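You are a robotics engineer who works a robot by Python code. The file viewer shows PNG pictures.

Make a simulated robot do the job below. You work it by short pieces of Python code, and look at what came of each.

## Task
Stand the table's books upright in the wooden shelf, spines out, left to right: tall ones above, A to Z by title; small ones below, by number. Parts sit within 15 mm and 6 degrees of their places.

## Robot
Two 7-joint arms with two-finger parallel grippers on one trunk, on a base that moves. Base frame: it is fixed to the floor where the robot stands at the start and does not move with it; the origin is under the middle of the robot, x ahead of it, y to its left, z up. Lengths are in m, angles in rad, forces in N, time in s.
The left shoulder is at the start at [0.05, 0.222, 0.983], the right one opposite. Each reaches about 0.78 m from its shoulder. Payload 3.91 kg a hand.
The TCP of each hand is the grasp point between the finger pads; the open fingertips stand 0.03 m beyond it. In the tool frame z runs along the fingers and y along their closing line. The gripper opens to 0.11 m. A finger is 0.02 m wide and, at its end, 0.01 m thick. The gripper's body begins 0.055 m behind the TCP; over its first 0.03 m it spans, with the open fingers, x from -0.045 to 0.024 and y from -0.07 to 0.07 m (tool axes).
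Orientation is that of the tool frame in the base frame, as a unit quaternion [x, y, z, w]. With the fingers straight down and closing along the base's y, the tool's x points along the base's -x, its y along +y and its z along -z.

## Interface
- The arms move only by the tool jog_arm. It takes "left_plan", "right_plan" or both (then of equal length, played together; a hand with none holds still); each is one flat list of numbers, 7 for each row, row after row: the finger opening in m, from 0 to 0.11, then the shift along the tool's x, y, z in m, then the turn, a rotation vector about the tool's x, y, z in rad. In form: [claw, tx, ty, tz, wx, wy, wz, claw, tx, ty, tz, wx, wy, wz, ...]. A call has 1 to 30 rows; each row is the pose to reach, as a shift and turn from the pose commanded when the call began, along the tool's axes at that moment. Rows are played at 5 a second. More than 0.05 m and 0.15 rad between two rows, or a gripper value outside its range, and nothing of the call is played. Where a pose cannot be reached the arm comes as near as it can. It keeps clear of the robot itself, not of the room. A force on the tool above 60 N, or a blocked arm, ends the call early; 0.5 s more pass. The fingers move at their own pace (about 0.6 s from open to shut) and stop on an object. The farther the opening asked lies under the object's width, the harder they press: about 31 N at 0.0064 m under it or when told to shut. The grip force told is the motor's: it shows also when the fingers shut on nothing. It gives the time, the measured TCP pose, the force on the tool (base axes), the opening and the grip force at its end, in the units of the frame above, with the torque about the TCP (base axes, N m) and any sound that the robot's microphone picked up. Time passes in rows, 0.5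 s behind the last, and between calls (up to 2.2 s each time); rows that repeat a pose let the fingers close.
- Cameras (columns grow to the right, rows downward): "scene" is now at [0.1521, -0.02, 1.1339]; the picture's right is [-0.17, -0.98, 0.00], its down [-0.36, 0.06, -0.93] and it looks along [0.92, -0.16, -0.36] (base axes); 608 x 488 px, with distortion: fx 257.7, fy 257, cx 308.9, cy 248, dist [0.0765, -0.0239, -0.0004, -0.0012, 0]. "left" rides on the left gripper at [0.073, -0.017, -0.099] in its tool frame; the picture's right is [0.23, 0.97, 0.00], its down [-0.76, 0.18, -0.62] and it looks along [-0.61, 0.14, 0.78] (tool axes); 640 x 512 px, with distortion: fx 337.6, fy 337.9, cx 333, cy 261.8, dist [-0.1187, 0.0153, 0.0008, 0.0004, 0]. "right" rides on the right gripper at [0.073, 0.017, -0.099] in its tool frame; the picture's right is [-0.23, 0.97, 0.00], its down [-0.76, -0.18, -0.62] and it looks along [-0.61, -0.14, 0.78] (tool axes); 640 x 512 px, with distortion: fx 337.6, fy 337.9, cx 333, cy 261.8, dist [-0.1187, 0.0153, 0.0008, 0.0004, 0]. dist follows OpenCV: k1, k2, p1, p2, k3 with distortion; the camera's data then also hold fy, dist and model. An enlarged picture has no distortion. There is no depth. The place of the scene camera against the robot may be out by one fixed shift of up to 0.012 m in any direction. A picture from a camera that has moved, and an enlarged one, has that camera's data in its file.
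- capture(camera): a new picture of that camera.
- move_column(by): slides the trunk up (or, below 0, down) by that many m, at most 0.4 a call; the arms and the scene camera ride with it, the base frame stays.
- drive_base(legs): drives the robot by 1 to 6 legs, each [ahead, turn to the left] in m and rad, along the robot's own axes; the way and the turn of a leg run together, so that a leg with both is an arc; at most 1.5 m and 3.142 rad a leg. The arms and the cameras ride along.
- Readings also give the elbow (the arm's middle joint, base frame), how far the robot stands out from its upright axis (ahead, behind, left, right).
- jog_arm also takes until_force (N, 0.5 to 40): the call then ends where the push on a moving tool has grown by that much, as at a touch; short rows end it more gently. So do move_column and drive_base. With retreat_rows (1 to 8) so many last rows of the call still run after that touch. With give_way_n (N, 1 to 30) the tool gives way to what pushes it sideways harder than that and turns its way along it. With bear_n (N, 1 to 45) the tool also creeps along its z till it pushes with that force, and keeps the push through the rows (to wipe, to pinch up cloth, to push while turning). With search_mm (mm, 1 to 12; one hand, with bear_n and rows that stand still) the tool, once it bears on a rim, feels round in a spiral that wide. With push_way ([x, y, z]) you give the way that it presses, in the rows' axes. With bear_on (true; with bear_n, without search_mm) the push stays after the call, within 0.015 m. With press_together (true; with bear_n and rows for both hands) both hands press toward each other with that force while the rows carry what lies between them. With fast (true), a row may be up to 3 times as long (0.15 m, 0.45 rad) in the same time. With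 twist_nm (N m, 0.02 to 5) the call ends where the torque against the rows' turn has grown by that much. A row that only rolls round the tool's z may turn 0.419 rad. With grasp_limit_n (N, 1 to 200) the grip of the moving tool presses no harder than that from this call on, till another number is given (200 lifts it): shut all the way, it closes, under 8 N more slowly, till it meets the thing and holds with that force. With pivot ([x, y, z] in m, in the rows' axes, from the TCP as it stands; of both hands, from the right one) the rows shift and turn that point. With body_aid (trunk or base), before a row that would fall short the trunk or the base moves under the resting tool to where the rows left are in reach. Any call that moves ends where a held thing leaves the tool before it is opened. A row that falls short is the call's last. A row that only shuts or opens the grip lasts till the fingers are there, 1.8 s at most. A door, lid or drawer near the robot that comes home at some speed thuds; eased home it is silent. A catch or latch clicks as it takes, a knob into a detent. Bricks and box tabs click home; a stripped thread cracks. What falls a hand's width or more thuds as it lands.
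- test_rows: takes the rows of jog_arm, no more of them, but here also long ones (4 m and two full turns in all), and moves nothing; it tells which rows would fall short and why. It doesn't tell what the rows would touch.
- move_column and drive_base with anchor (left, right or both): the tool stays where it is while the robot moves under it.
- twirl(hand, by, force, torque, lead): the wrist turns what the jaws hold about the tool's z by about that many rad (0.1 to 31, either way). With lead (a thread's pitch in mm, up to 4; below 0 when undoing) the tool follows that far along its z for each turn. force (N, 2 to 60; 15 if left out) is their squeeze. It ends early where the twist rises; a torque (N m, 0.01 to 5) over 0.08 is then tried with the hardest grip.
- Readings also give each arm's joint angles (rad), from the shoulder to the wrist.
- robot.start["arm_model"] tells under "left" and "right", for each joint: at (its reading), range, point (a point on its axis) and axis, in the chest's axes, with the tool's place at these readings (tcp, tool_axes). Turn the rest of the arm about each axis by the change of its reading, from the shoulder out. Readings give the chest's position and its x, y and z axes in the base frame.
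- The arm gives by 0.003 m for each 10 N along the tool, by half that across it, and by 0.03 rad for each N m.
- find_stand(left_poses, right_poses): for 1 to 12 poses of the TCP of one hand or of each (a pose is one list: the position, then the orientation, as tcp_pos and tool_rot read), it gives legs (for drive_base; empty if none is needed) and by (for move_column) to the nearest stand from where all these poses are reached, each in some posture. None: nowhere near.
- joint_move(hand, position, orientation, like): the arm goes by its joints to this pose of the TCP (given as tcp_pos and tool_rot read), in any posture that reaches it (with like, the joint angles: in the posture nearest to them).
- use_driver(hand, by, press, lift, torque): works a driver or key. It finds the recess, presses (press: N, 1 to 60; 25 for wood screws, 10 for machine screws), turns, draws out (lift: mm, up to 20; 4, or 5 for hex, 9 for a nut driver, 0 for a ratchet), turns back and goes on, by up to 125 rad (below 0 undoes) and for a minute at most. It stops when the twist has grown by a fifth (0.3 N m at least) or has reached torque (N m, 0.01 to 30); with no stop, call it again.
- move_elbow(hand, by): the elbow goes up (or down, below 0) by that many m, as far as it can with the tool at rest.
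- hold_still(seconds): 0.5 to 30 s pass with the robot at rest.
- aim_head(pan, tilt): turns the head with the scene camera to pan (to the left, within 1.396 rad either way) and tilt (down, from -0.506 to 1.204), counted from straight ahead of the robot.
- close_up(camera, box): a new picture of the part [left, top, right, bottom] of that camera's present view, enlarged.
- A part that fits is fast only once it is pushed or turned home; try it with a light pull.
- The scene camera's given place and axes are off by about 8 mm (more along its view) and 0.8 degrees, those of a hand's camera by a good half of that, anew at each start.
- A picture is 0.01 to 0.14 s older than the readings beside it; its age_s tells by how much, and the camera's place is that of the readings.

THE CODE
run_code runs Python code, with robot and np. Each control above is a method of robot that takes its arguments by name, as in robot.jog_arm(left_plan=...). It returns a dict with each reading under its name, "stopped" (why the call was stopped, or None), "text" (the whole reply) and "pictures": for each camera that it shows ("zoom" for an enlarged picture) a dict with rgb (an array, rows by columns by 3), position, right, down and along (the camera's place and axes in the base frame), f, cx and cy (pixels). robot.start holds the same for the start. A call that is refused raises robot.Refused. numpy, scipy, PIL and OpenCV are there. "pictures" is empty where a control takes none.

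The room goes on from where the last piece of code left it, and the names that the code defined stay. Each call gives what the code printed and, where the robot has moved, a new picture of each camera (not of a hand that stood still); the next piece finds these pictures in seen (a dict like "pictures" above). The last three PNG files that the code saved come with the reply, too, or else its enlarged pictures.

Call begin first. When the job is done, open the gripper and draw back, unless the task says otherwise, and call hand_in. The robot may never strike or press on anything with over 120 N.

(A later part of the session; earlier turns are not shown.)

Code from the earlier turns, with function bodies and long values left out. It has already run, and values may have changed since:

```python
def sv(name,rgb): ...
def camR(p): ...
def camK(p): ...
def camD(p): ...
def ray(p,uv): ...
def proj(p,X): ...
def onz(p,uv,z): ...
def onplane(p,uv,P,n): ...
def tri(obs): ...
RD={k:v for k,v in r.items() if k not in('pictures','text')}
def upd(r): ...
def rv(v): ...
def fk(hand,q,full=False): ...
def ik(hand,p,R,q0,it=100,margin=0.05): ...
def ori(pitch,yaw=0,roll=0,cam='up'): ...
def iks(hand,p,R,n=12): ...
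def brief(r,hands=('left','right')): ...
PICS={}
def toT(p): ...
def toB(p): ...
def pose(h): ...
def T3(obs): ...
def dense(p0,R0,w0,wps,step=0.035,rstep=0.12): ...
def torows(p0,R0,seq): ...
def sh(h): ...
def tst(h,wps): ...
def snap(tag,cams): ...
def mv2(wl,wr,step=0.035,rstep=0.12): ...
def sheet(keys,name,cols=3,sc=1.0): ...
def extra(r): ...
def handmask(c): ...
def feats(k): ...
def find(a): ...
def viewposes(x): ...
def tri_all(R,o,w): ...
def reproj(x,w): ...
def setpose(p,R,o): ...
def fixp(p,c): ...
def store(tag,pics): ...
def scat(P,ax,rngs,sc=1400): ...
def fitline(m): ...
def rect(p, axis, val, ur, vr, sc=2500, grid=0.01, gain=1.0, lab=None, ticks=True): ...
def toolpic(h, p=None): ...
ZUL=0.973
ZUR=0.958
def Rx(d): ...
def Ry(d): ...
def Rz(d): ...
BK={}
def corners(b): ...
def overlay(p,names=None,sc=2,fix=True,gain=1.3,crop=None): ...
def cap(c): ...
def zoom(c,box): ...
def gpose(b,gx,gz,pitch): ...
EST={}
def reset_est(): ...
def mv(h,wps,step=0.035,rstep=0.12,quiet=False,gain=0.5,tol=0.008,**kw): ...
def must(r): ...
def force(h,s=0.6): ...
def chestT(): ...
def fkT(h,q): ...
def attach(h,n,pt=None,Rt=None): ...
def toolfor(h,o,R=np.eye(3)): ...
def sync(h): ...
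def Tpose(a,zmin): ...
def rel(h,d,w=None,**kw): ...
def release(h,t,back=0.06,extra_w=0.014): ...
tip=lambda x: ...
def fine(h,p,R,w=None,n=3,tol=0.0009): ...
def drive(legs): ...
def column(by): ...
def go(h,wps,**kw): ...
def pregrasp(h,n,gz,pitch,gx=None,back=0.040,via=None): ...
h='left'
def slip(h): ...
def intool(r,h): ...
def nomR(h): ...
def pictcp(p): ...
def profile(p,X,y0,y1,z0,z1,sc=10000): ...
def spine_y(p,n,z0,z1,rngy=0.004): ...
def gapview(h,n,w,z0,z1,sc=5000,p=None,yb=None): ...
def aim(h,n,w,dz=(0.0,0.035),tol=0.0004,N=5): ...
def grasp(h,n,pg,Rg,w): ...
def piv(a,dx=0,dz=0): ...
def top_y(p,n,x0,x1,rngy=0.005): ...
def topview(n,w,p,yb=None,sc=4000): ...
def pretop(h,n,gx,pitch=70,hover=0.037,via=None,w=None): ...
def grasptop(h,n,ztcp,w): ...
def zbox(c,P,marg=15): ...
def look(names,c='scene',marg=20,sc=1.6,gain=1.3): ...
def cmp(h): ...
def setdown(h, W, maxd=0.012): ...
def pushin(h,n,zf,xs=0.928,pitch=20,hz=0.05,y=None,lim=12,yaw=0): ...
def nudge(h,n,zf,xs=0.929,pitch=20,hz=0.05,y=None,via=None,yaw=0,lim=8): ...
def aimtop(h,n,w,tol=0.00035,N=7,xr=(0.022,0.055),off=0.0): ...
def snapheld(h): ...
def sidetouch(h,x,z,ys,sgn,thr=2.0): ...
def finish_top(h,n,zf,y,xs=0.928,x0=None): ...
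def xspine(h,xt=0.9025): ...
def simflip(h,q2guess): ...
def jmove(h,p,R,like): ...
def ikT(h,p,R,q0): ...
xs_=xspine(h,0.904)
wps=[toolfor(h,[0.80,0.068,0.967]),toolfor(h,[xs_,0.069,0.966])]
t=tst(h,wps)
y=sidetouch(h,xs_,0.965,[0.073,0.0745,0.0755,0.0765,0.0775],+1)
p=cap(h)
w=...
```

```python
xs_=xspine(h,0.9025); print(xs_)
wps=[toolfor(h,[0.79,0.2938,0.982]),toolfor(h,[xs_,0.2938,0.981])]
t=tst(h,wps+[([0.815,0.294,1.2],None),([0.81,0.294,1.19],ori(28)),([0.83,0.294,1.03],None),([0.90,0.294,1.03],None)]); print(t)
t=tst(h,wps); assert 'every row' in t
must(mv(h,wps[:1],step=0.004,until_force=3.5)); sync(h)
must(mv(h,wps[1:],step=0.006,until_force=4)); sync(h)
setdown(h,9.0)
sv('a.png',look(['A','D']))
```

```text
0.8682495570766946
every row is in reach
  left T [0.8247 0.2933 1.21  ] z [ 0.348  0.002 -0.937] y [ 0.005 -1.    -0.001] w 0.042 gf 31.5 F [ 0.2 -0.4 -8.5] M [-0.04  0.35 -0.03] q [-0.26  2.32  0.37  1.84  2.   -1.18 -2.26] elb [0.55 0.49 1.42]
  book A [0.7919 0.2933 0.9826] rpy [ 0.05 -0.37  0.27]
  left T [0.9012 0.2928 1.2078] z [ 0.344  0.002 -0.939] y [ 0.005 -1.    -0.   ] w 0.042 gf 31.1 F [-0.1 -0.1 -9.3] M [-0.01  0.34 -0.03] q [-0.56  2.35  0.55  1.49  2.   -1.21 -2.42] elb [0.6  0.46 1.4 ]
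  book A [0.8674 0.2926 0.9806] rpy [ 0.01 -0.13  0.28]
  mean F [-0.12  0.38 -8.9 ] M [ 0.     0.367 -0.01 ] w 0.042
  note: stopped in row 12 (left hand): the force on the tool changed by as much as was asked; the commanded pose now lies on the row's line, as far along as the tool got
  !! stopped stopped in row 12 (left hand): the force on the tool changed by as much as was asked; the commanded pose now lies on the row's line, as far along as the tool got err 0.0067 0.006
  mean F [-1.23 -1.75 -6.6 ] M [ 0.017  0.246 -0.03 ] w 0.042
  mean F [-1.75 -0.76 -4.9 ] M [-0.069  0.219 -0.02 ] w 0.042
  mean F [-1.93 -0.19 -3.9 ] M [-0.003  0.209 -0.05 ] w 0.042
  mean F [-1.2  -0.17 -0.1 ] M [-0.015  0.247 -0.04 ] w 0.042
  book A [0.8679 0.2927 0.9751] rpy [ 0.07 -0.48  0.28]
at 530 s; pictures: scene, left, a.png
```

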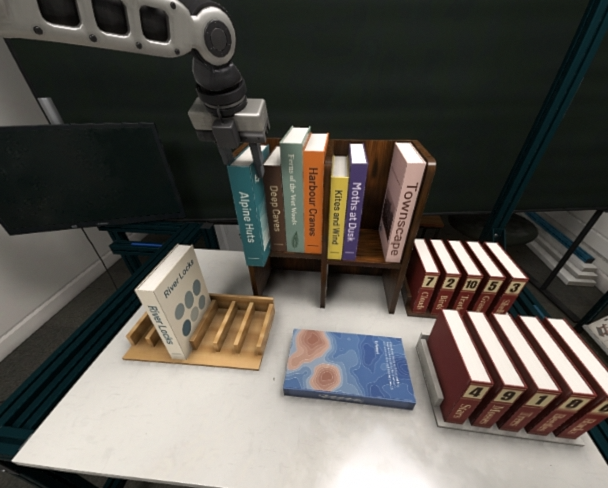

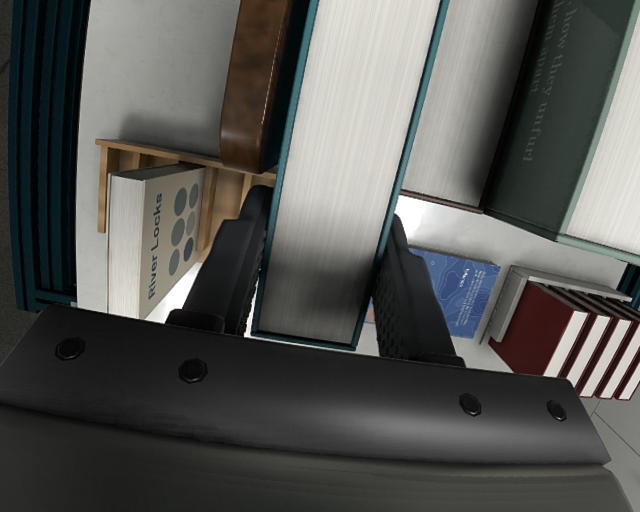

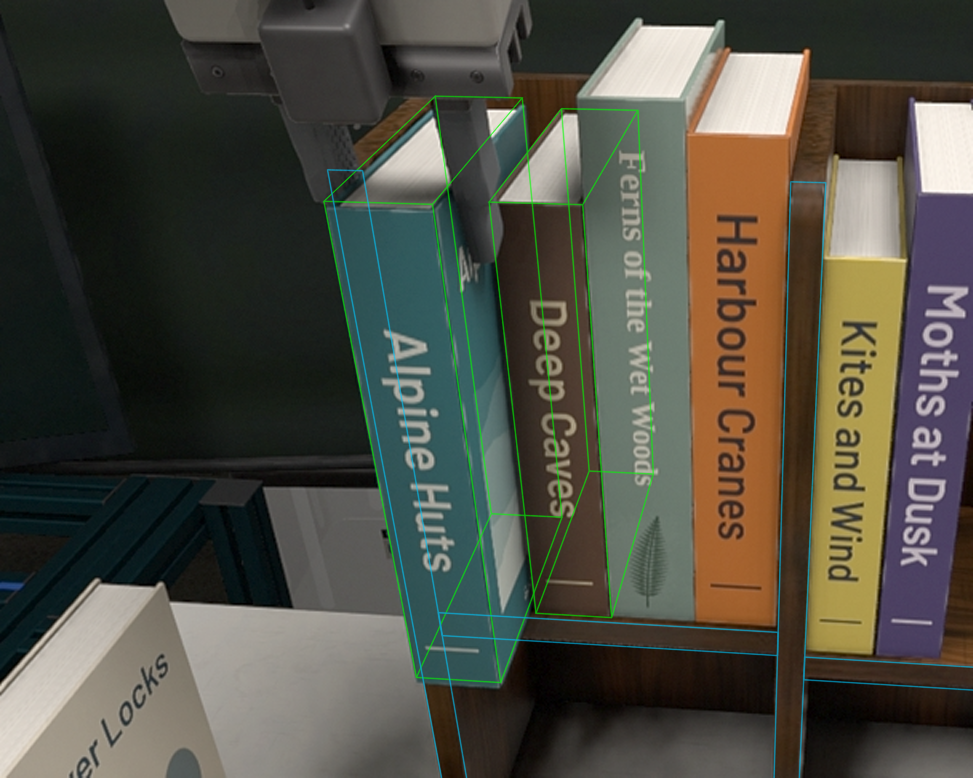

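```python
finish_top(h,'A',ZUL,0.2932,x0=xs_-0.002)
p=cap(h); sv('b.png',rect(p,'X',0.928,(0.34,0.12),(1.12,0.94),sc=4000,gain=1.6))
go(h,[([0.81,0.30,1.13],ori(35)),([0.75,0.37,1.19],ori(70),0.044)])
r=upd(robot.move_elbow(hand=h,by=-0.15)); reset_est(); sh(h)
sv('c.png',look(['A','T'],marg=12,sc=2))
```

```text
book A [0.8679 0.2927 0.9751] rpy [ 0.07 -0.48  0.28]
  left T [0.8164 0.294  1.1981] z [ 0.345 -0.002 -0.939] y [ 0.002 -1.     0.003] w 0.0558 gf 0.1 F [ 0.  -0.4  0.3] M [-0.04  0.03  0.02] q [-0.3   2.21  0.46  1.89  1.89 -1.24 -2.2 ] elb [0.55 0.5  1.4 ]
  left T [0.8975 0.2937 1.0279] z [ 0.883 -0.002 -0.47 ] y [-0.003 -1.    -0.002] w 0.0041 gf 0.1 F [-4.  -0.7 -0.1] M [-0.01 -0.    0.  ] q [-0.96  2.17  0.37  2.04  0.19 -0.98 -0.98] elb [0.63 0.49 1.31]
  spine now [0.9276 0.2932 0.973 ]
  left T [0.7495 0.3685 1.1916] z [ 0.339  0.001 -0.941] y [ 0.003 -1.     0.   ] w 0.0442 gf 0.0 F [-0.8  0.4  0.5] M [-0.01 -0.    0.04] q [ 0.31  2.12 -0.09  2.13  1.89 -1.26 -2.31] elb [0.47 0.56 1.37]
  left T [0.7498 0.3686 1.1916] z [ 0.34   0.003 -0.94 ] y [ 0.003 -1.    -0.002] w 0.0442 gf 0.0 F [-0.9  0.   0.2] M [-0.02 -0.02  0.03] q [-0.66  1.62  1.2   2.12  1.61 -1.8  -2.22] elb [0.53 0.58 1.24]
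at 550 s; pictures: scene, left, a.png, b.png, c.png
```

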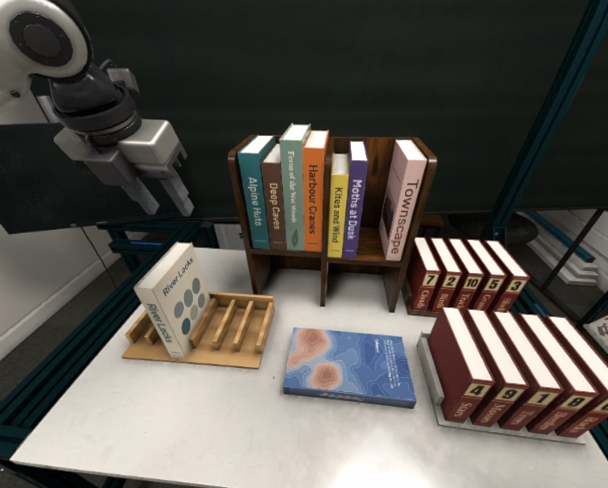

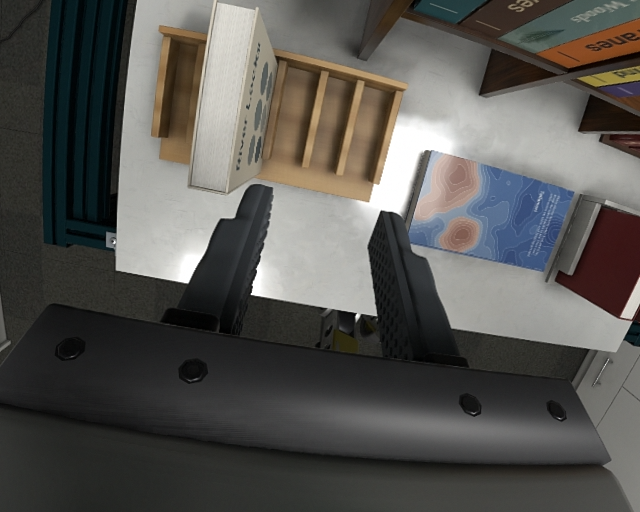

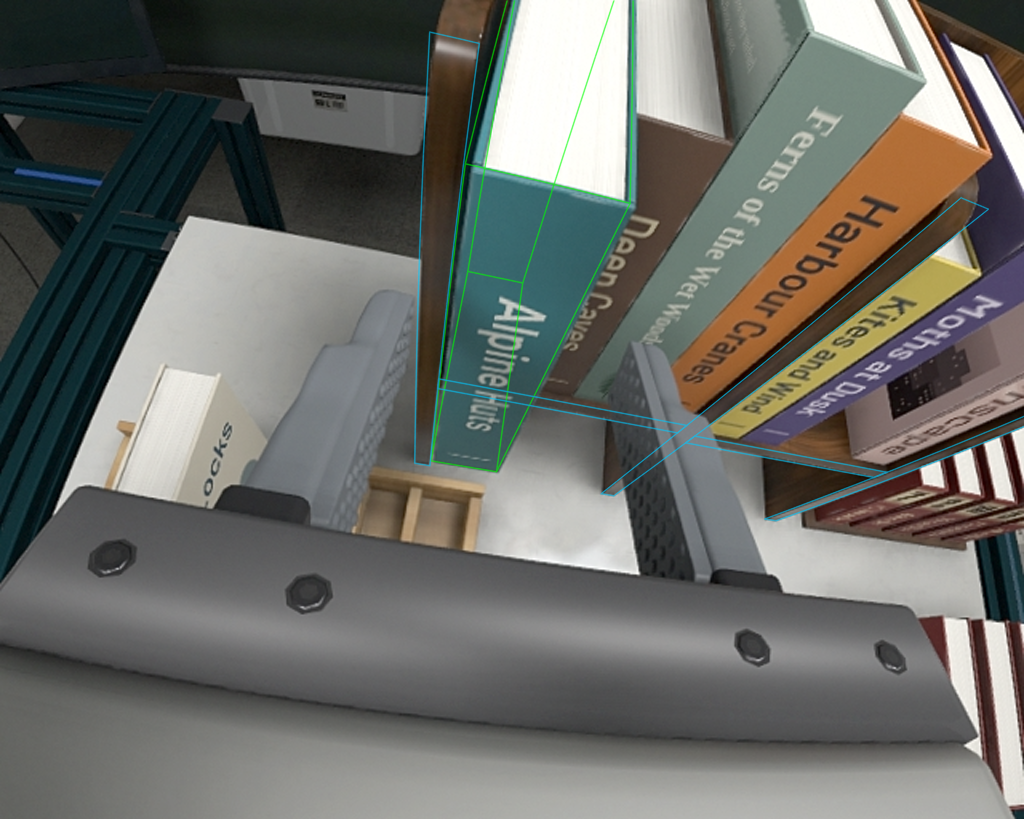

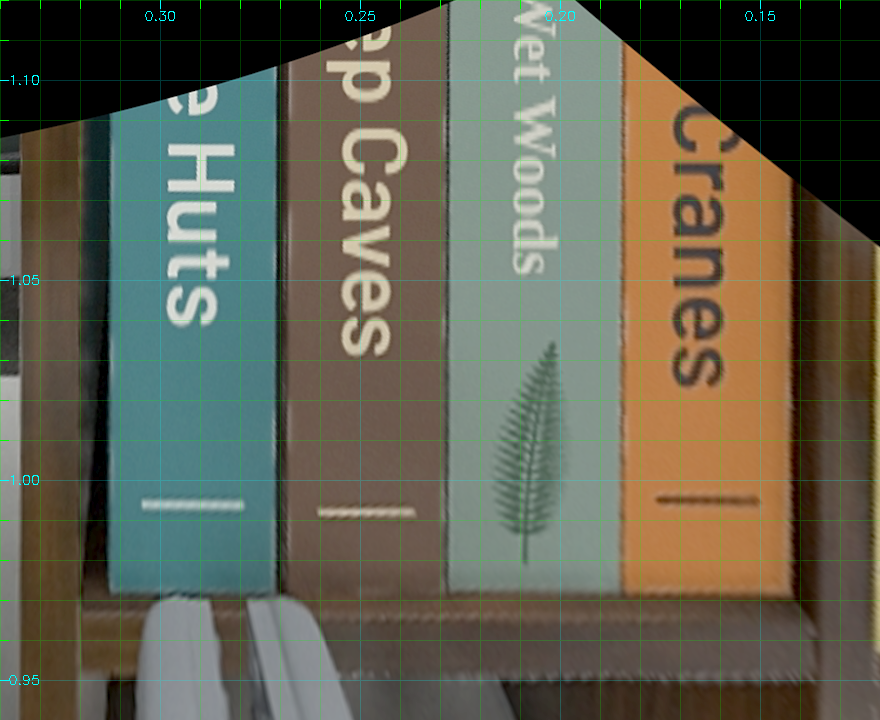

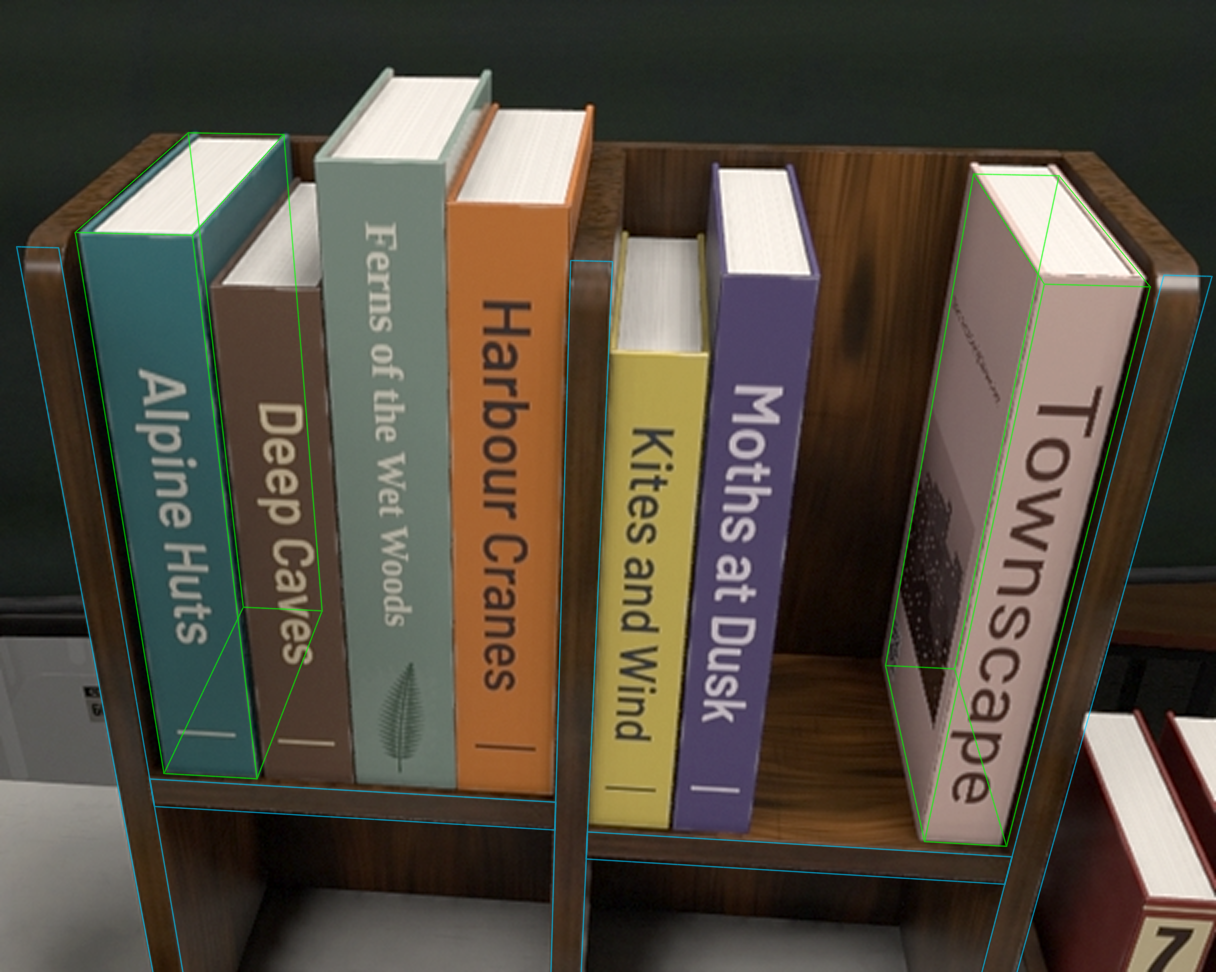

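```python
q=np.array(RD['left_joint angles']); pt_=[0.76,0.30,1.19]
q2,ok=ikT(h,pt_,ori(70),[2.0,1.3,-1.6,2.1,1.55,-1.7,-2.0]); print(q2,ok)
Pp=np.array([fkT('left',q+(q2-q)*s)[0] for s in np.linspace(0,1,9)]); print(Pp.min(0),Pp.max(0)); assert Pp[:,2].min()>1.12 and Pp[:,0].max()<0.8
jmove(h,pt_,ori(70),q2)
BK['R']['d']=(0.148,0.0345,0.222)
pt,w,dy=pretop(h,'R',0.035,w=0.044,via=[([0.77,0.32,1.10],ori(70))]); sh(h)
```

```text
[ 2.0577  1.3114 -1.5595  2.1113  1.6071 -1.774  -2.0179] True
[0.749  0.3    1.1639] [0.76   0.3767 1.19  ]
None
  left T [0.7596 0.2992 1.1894] z [ 0.341 -0.002 -0.94 ] y [-0.006 -1.     0.001] w 0.0442 gf 0.1 F [-0.9 -0.2  0.5] M [-0.03  0.01  0.  ] q [-0.88  1.87  1.41  2.06  1.67 -1.77 -2.04] elb [0.58 0.54 1.27]
  aim R dy 0.0013 pages 0.0321 y 0.4560
  aim R dy 0.0014 pages 0.0317 y 0.4573
  aim R dy 0.0006 pages 0.0317 y 0.4587
  aim R dy -0.0021 pages 0.0349 y 0.4561
  aim R dy 0.0009 pages 0.0319 y 0.4585
  aim R dy 0.0009 pages 0.0319 y 0.4586
  aim R dy -0.0014 pages 0.0347 y 0.4537
  left T [0.7696 0.4574 1.0508] z [ 0.342  0.005 -0.94 ] y [ 0.006 -1.    -0.004] w 0.0442 gf 0.0 F [ 0.4  0.5 -0.1] M [ 0.   -0.01 -0.03] q [-0.81  1.28  1.07  2.07  1.31 -1.58 -2.57] elb [0.47 0.6  1.15]
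at 561 s; pictures: scene, left, a.png
```

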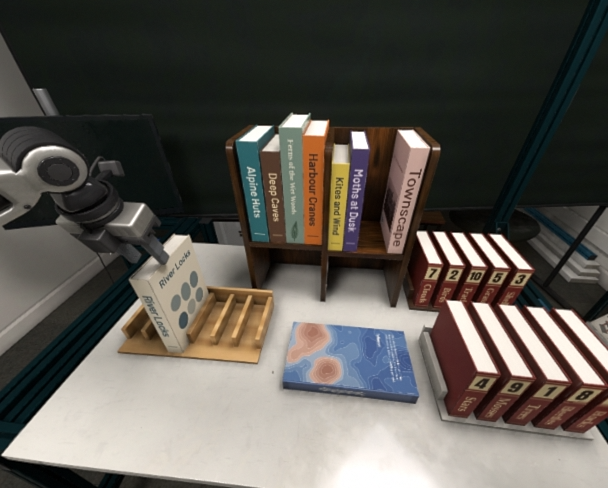

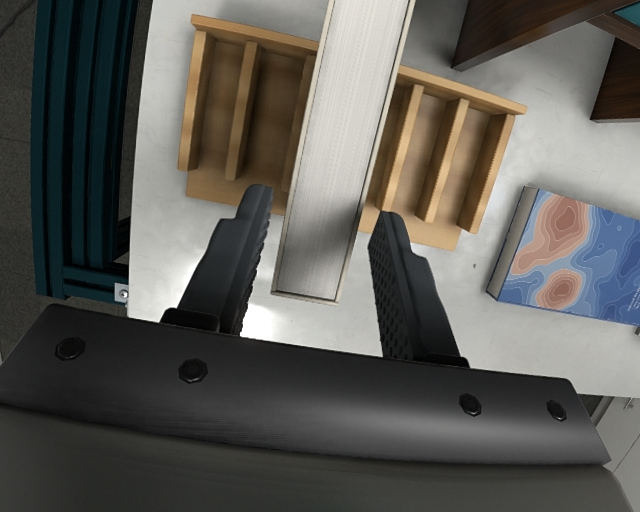

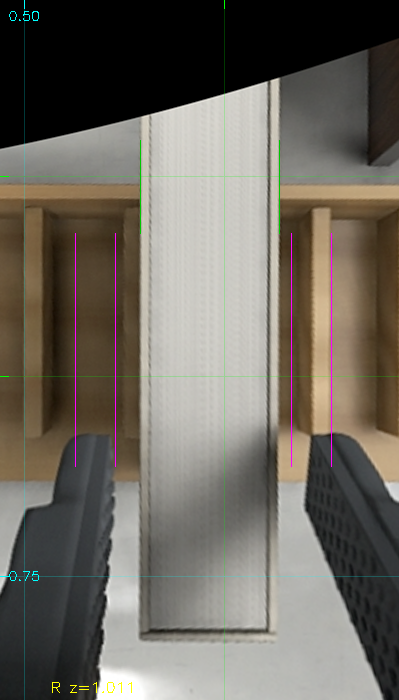

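```python
print(RD['chest position'])
go(h,[([0.76,0.45,1.12],ori(70)),([0.745,0.375,1.17],ori(70))])
if RD['chest position'][2]<1.22: column(1.232-RD['chest position'][2])
go(h,[([0.745,0.375,1.19],ori(70))])
q=np.array(RD['left_joint angles']); pt_=[0.76,0.27,1.19]
q2,ok=ikT(h,pt_,ori(70),[2.0,1.3,-1.6,2.1,1.55,-1.7,-2.0]); print(q2,ok)
Pp=np.array([fkT('left',q+(q2-q)*s)[0] for s in np.linspace(0,1,9)]); print(Pp.min(0),Pp.max(0)); assert Pp[:,2].min()>1.10 and Pp[:,0].max()<0.8
r=jmove(h,pt_,ori(70),q2); print(r['text'][-400:])
```

```text
[0.3065, 0.0288, 1.1983]
  left T [0.7458 0.3749 1.1685] z [ 0.342  0.004 -0.94 ] y [ 0.005 -1.    -0.002] w 0.0442 gf 0.0 F [ 1.2 -0.2  0.7] M [ 0.02 -0.02  0.  ] q [-0.63  1.6   1.19  2.13  1.6  -1.82 -2.23] elb [0.53 0.58 1.22]
  column None [0.3062, 0.0278, 1.2335]
  left T [0.745  0.3741 1.1927] z [ 0.341 -0.004 -0.94 ] y [-0.006 -1.     0.003] w 0.0442 gf 0.0 F [-0.3 -0.7  0.2] M [0.01 0.   0.03] q [-0.69  1.57  1.22  2.15  1.58 -1.8  -2.24] elb [0.52 0.58 1.24]
[ 2.0232  1.2262 -1.5808  2.1221  1.5876 -1.7306 -1.9214] True
[0.7444 0.2693 1.16  ] [0.76  0.378 1.192]
None
  left T [0.7596 0.27   1.1906] z [ 0.339 -0.002 -0.941] y [-0.004 -1.     0.001] w 0.0442 gf 0.0 F [ 0.5 -0.5  0.2] M [-0.01 -0.   -0.02] q [ 2.05  1.22 -1.62  2.12  1.6  -1.72 -1.92] elb [0.6  0.53 1.29]
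1
right_joint angles: [2.251, 1.185, -1.531, 2.32, 1.103, -1.379, -1.969]
right_elbow: [0.1265, -0.4538, 1.3151]
trunk travel left (down, up): [-0.476, 0.006]
robot x, y, heading: [0.3033, 0.0259, -0.655]
stands out: [0.464, 0.293, 0.558, 0.55]
chest position: [0.306, 0.0278, 1.2338]
chest axes: [[0.7936, -0.6084, 0.0001], [0.6084, 0.7936, 0.0001], [-0.0001, 0.0, 1.0]]
head pan, tilt: [0.45, 0.62]
at 570 s; pictures: scene, right, left
```

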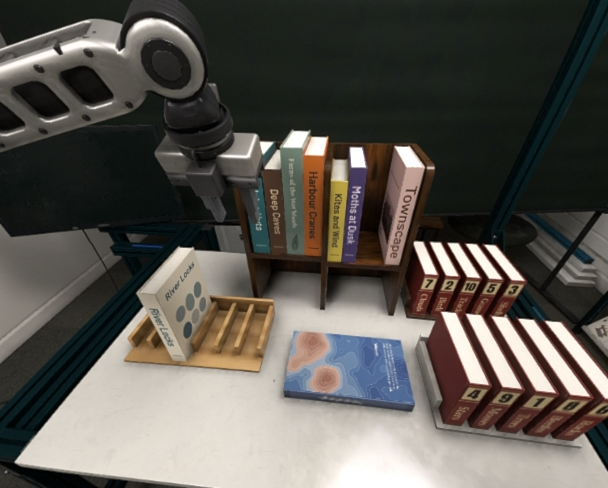

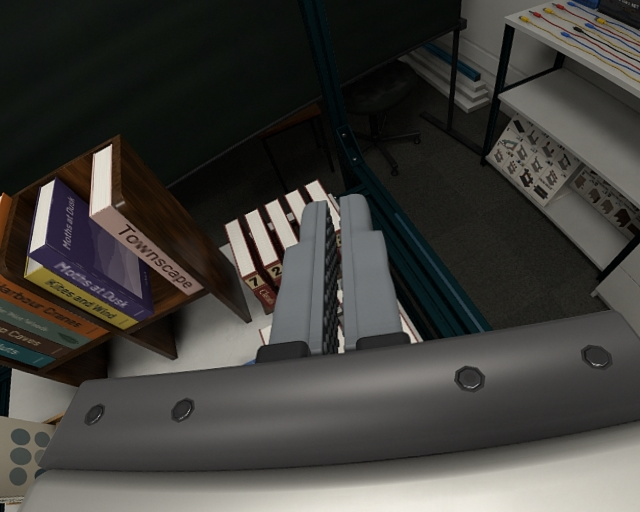

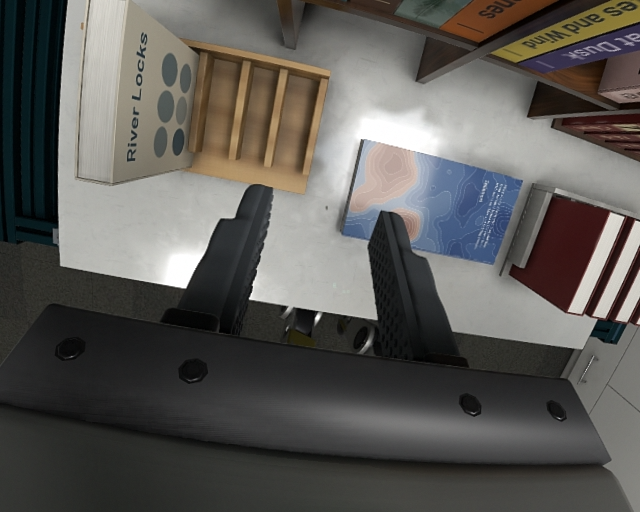

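```python
BK['R']['o']=np.array([0.734,0.456,0.790]); w=0.044
go(h,[([0.77,0.29,1.07],ori(70),w),([0.769,0.456,1.065],ori(70)),([0.769,0.456,1.049],ori(70))]); fine(h,np.array([0.769,0.456,1.049]),ori(70),w)
p=cap(h); sv('c.png',topview('R',w,p))
t=tst(h,[([0.769,0.456,1.004],None),([0.769,0.456,1.085],None),([0.775,0.37,1.085],None),([0.775,0.27,1.085],None),([0.78,0.2,1.18],None),([0.79,0.035,1.18],None),([0.904,0.04,1.175],None)]); print(t); assert 'every row' in t
grasptop(h,'R',1.004,w); snapheld(h)
must(rel(h,[0,0,0.012],step=0.004)); force(h); sync(h)
go(h,[toolfor(h,[0.734,0.456,0.872]),toolfor(h,[0.74,0.27,0.872])],step=0.025)
go(h,[toolfor(h,[0.745,0.2,0.97]),toolfor(h,[0.755,0.032,0.972])],step=0.025); sync(h)
go(h,[toolfor(h,[0.762,0.033,0.967])],quiet=True); sync(h); print(RD['chest position'])
sv('a.png',look(['M','R']))
```

```text
left T [0.7701 0.4547 1.0492] z [ 0.346  0.005 -0.938] y [ 0.007 -1.    -0.002] w 0.0442 gf 0.0 F [ 0.7  0.1 -0.2] M [ 0.03  0.01 -0.02] q [ 1.73  1.82 -1.71  2.08  1.33 -1.32 -2.5 ] elb [0.46 0.6  1.22]
every row is in reach
  left T [0.7685 0.4567 1.0021] z [ 0.344  0.    -0.939] y [-0.003 -1.    -0.002] w 0.0348 gf 31.9 F [0.5 1.  0.6] M [-0.02 -0.01  0.03] q [ 1.65  1.82 -1.8   2.07  1.26 -1.16 -2.48] elb [0.46 0.6  1.22]
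  left T [0.7689 0.4566 1.015 ] z [ 0.338  0.002 -0.941] y [-0.003 -1.    -0.003] w 0.035 gf 30.8 F [ 0.5  0.1 -7.1] M [ 0.01  0.23 -0.03] q [ 1.66  1.82 -1.76  2.07  1.29 -1.2  -2.49] elb [0.46 0.6  1.22]
  mean F [ 0.69 -0.2  -7.  ] M [-0.033  0.273  0.   ] w 0.035
  book R [0.7328 0.4571 0.8018] rpy [ 0.15  0.32 -0.15]
  left T [0.7763 0.2707 1.0872] z [ 0.34  -0.006 -0.941] y [-0.002 -1.     0.005] w 0.035 gf 31.4 F [ 0.9 -0.  -6.2] M [-0.04  0.24  0.02] q [ 1.64  1.28 -1.55  2.18  1.31 -1.52 -1.9 ] elb [0.6  0.54 1.25]
  left T [0.7888 0.0339 1.1851] z [ 0.343 -0.001 -0.939] y [-0.002 -1.     0.001] w 0.035 gf 30.6 F [ 0.3  0.3 -6.1] M [-0.01  0.31  0.02] q [ 1.81  0.42 -1.47  1.59  1.44 -1.74 -1.66] elb [0.7  0.32 1.31]
  book R [0.7539 0.0337 0.9719] rpy [-0.05  0.04 -0.09]
  book R [0.7616 0.0341 0.966 ] rpy [ 0.06  0.06 -0.07]
[0.3065, 0.0272, 1.2388]
at 587 s; pictures: scene, left, c.png, a.png
```

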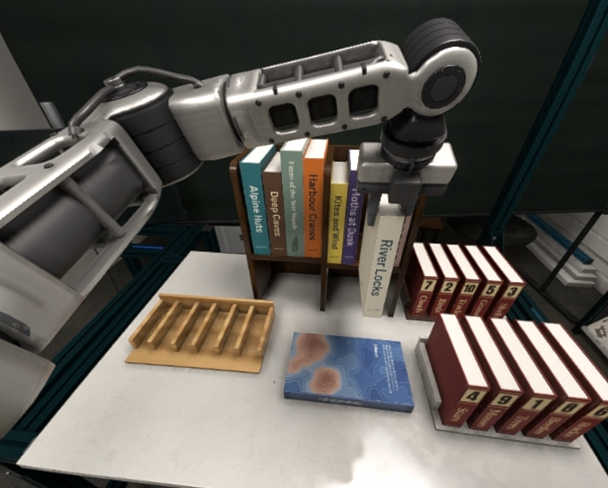

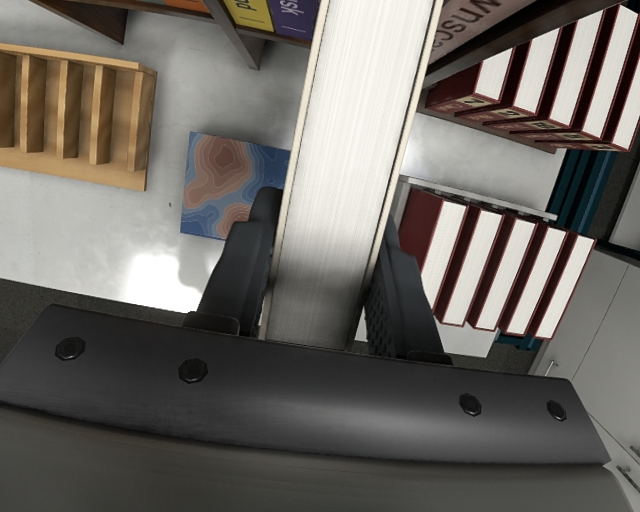

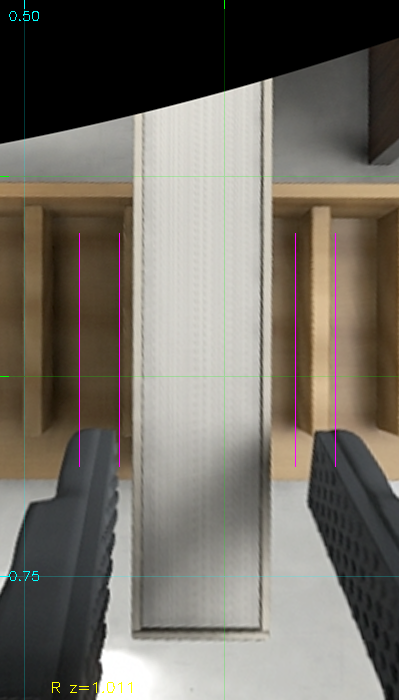

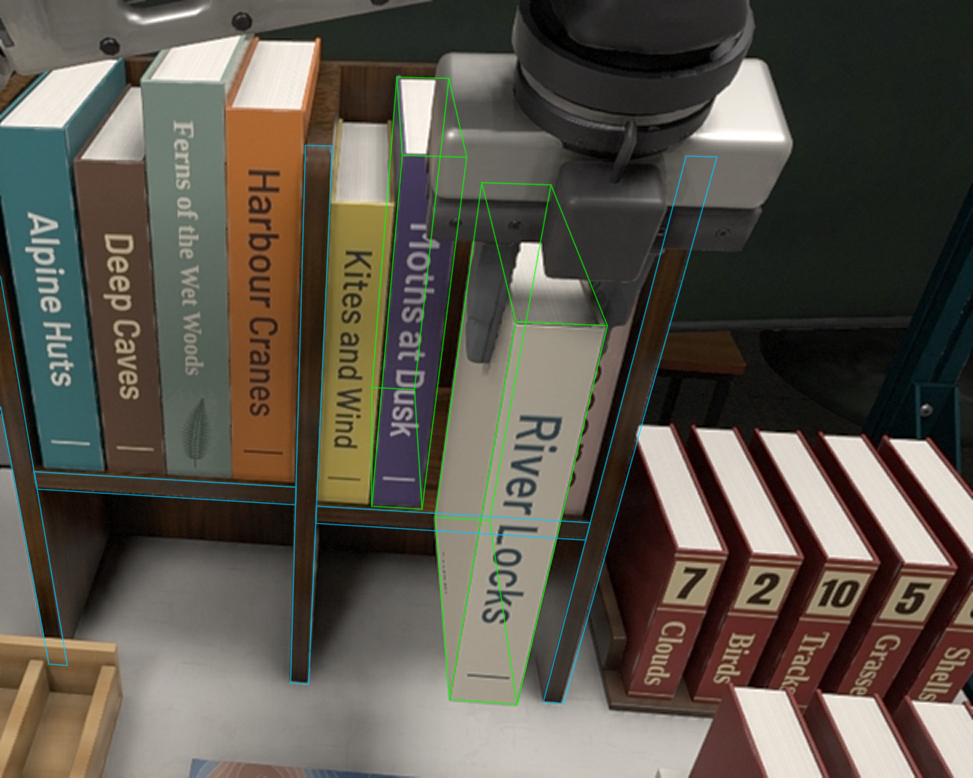

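```python
BK['R']['d']=(0.148,0.0348,0.222)
xs_=xspine(h,0.904); print(xs_)
wps=[toolfor(h,[0.80,0.034,0.967]),toolfor(h,[xs_,0.035,0.966])]
t=tst(h,wps); print(t); assert 'every row' in t
must(mv(h,wps,step=0.008,until_force=5)); sync(h)
y=sidetouch(h,xs_,0.965,[0.039,0.0405,0.0415,0.0425,0.0435],+1,thr=2.5); print(y)
setdown(h,7.2)
finish_top(h,'R',ZUR,y-0.001,x0=xs_-0.002)
go(h,[([0.83,0.01,1.10],ori(15),0.004)])
p=cap(h); sv('b.png',rect(p,'X',0.928,(0.15,-0.07),(1.16,0.93),sc=4000,gain=1.6))
```

```text
0.8692100600600384
every row is in reach
  left T [0.9052 0.0362 1.1804] z [ 0.346  0.005 -0.938] y [ 0.007 -1.    -0.002] w 0.035 gf 31.0 F [-0.2  0.  -6.7] M [0.04 0.33 0.  ] q [ 1.78  0.3  -1.51  1.05  1.36 -1.61 -2.06] elb [0.7  0.28 1.3 ]
  book R [0.8709 0.0364 0.9671] rpy [ 0.12 -0.14  0.42]
  mean F [ 0.44 -0.39 -7.9 ] M [-0.026  0.317 -0.02 ] w 0.035
  mean F [ 0.05 -0.51 -6.2 ] M [0.008 0.307 0.01 ] w 0.035
  mean F [ 1.04  0.01 -7.5 ] M [-0.024  0.276  0.   ] w 0.035
   y cmd 0.0390 dFy 0.46 dM [-0.01 -0.04  0.  ]
  mean F [-0.05  0.51 -7.  ] M [-0.007  0.323  0.02 ] w 0.035
   y cmd 0.0405 dFy 0.95 dM [0.   0.01 0.02]
  mean F [ 0.28 -0.23 -6.6 ] M [ 0.022  0.332 -0.01 ] w 0.035
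   y cmd 0.0415 dFy 0.22 dM [ 0.03  0.02 -0.  ]
  mean F [-0.17 -0.47 -7.2 ] M [-0.029  0.326  0.   ] w 0.035
   y cmd 0.0425 dFy -0.02 dM [-0.02  0.01  0.  ]
  mean F [-0.47 -1.51 -6.3 ] M [-0.114  0.331  0.03 ] w 0.035
   y cmd 0.0435 dFy -1.06 dM [-0.11  0.02  0.03]
0.0435
  mean F [-0.46 -1.19 -7.6 ] M [-0.153  0.287 -0.02 ] w 0.035
  note: stopped in row 8 (left hand): the force on the tool changed by as much as was asked; the commanded pose now lies on the row's line, as far along as the tool got
  !! stopped stopped in row 8 (left hand): the force on the tool changed by as much as was asked; the commanded pose now lies on the row's line, as far along as the tool got err 0.0083 0.008
  mean F [-0.96 -0.93 -5.5 ] M [-0.043  0.27  -0.06 ] w 0.035
  mean F [-0.83 -0.37 -2.2 ] M [-0.03   0.295 -0.07 ] w 0.035
  mean F [-0.23 -0.28  0.1 ] M [-0.113  0.227 -0.08 ] w 0.035
  book R [0.8683 0.0422 0.9609] rpy [-0.18 -0.23 -0.48]
  book R [0.8683 0.0422 0.9609] rpy [-0.18 -0.23 -0.48]
  left T [0.8189 0.0419 1.173 ] z [ 0.347 -0.002 -0.938] y [ 0.004 -1.     0.003] w 0.0489 gf 0.0 F [ 0.2 -0.2 -0.9] M [-0.01 -0.03  0.03] q [ 1.76  0.44 -1.47  1.52  1.38 -1.71 -1.75] elb [0.7  0.32 1.3 ]
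  left T [0.8952 0.0422 1.0144] z [ 0.886  0.002 -0.464] y [ 0.001 -1.    -0.003] w 0.0038 gf 0.1 F [-2.5  0.2  1.1] M [-0.01 -0.03 -0.01] q [ 1.51  0.39 -1.96  1.58  0.38 -1.38 -1.22] elb [0.7  0.31 1.22]
  spine now [0.9253 0.0425 0.958 ]
  left T [0.8298 0.0108 1.1012] z [ 0.966 -0.002 -0.26 ] y [-0.002 -1.     0.   ] w 0.0037 gf 0.1 F [-0.1  0.1  0.5] M [0. 0. 0.] q [ 1.65  0.29 -1.95  1.81  0.34 -1.73 -1.14] elb [0.7  0.28 1.25]
at 621 s; pictures: scene, left, a.png, b.png
```

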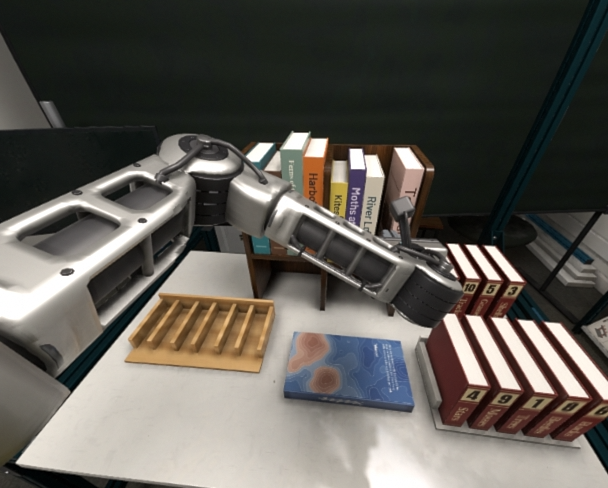

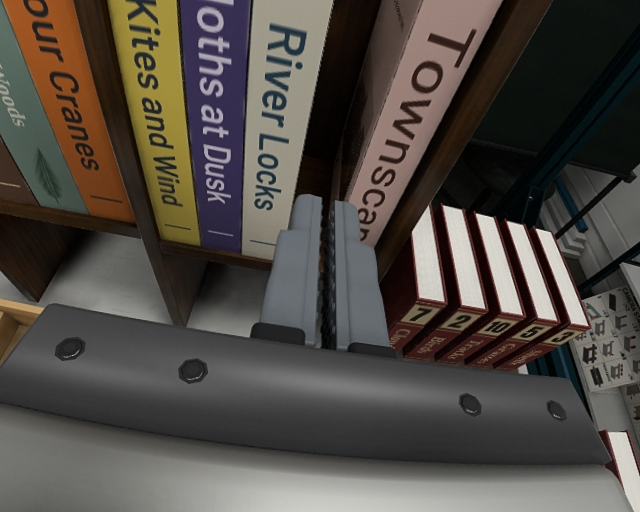

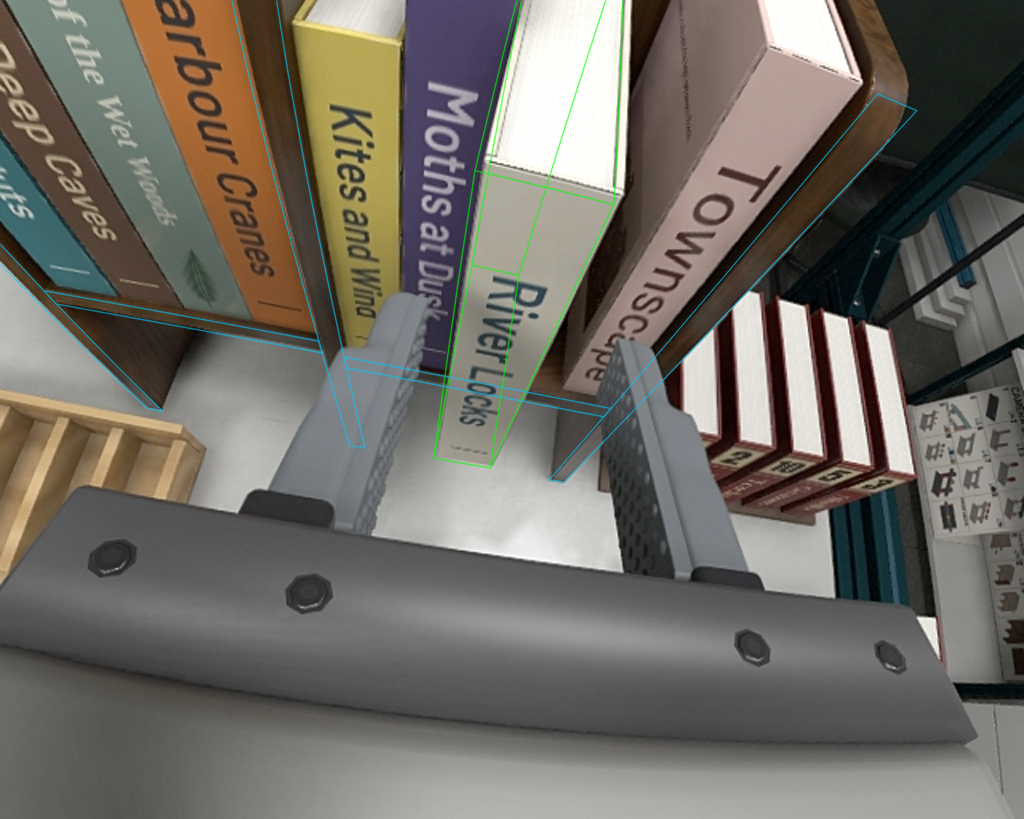

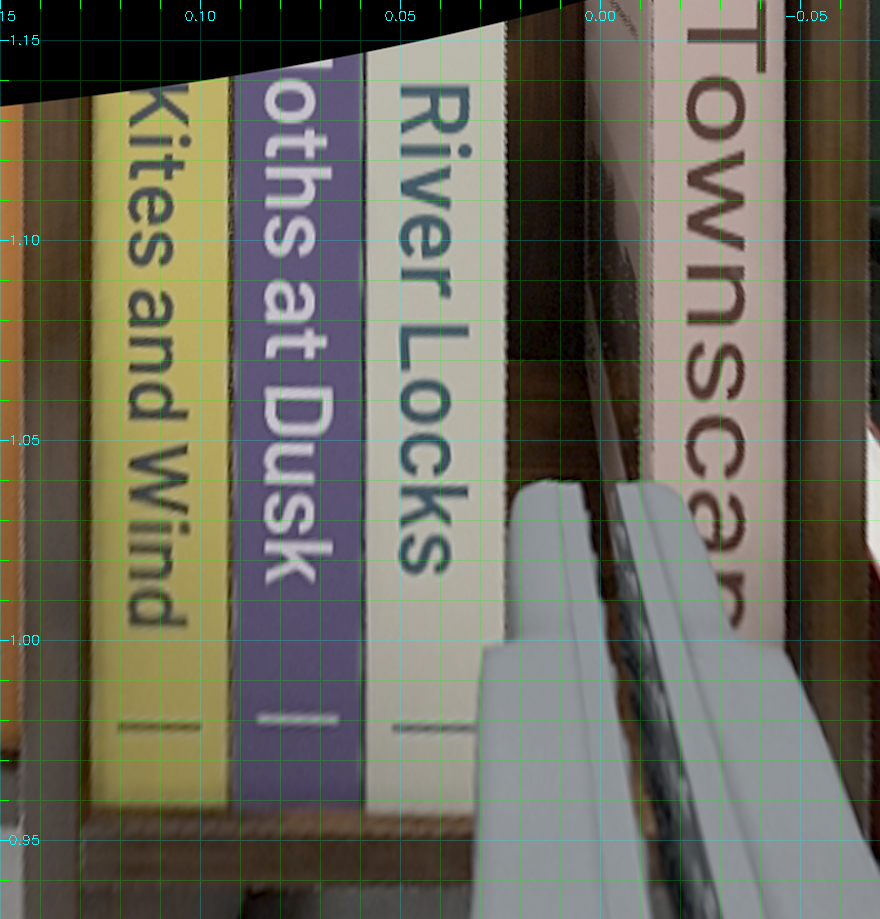

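```python
BK['R']['o'][1]=0.0411; BK['M']['o'][1]=0.0755
R=ori(15)
go(h,[([0.87,0.005,1.005],R,0.0)]); fine(h,np.array([0.882,0.005,1.003]),R,0.0)
p=cap(h); print(pictcp(p)[0]); sv('a.png',rect(p,'X',0.928,(0.06,-0.06),(1.06,0.95),sc=5000,gain=1.6))
must(mv(h,[([0.957,EST[h][0][1],1.003],R)],step=0.005,until_force=3,gain=0))
F0=force(h,1.0)[0]
for i in range(9):
    must(rel(h,[0,-0.0012 if i>1 else -0.002,0],gain=0,quiet=True)); F,M=force(h,0.8); print('  y',pose(h)[0][1].round(4))
    if F[1]>2.8: break
must(rel(h,[0,0.004,0],gain=0,quiet=True)); must(rel(h,[-0.09,0,0],step=0.01,gain=0.4,quiet=True))
go(h,[([0.83,0.0,1.10],ori(15),0.06)])
p=cap(h); sv('b.png',rect(p,'X',0.928,(0.15,-0.07),(1.16,0.93),sc=4000,gain=1.6)); sv('c.png',rect(p,'z',0.958,(0.06,-0.07),(1.10,0.90),sc=4000,gain=2.5))
```

```text
left T [0.87   0.005  1.0028] z [ 0.966 -0.003 -0.258] y [-0.003 -1.     0.002] w 0.0 gf 24.0 F [ 0.3 -0.4  1. ] M [0.02 0.01 0.  ] q [ 1.46  0.22 -2.06  1.51  0.2  -1.54 -1.04] elb [0.69 0.25 1.2 ]
[0.8821 0.0039 1.0029]
  left T [0.9575 0.0061 1.0022] z [ 0.965 -0.002 -0.261] y [-0.002 -1.     0.001] w 0.0 gf 24.3 F [ 0.1 -0.9  0.5] M [0.01 0.   0.01] q [ 1.44  0.18 -2.06  1.15  0.21 -1.23 -1.1 ] elb [0.69 0.25 1.19]
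  mean F [ 0.57 -0.14  0.4 ] M [ 0.028 -0.054  0.   ] w 0.0
  mean F [ 0.71 -0.93 -0.5 ] M [ 0.031 -0.032  0.01 ] w 0.0
  y 0.0026
  mean F [-0.08 -0.76  0.8 ] M [-0.013 -0.025  0.04 ] w 0.0
  y 0.0031
  mean F [-0.57  0.14  0.1 ] M [0.02  0.038 0.01 ] w 0.0
  y 0.0025
  mean F [-1.18 -0.58 -0.4 ] M [ 0.004  0.022 -0.02 ] w 0.0
  y -0.0
  mean F [-0.19  0.26 -0.5 ] M [ 0.003 -0.01   0.01 ] w 0.0
  y -0.0008
  mean F [0.33 0.94 0.1 ] M [ 0.003 -0.01   0.   ] w 0.0
  y -0.002
  mean F [-0.85  4.03  0.4 ] M [-0.002  0.041  0.   ] w 0.0
  y -0.002
  left T [0.8322 0.0006 1.1013] z [ 0.965  0.007 -0.262] y [ 0.006 -1.    -0.006] w 0.0599 gf 0.1 F [-0.3  0.5  0.2] M [ 0.   -0.01  0.02] q [ 1.63  0.26 -1.94  1.76  0.34 -1.73 -1.16] elb [0.7  0.27 1.25]
at 640 s; pictures: scene, left, a.png, b.png, c.png
```

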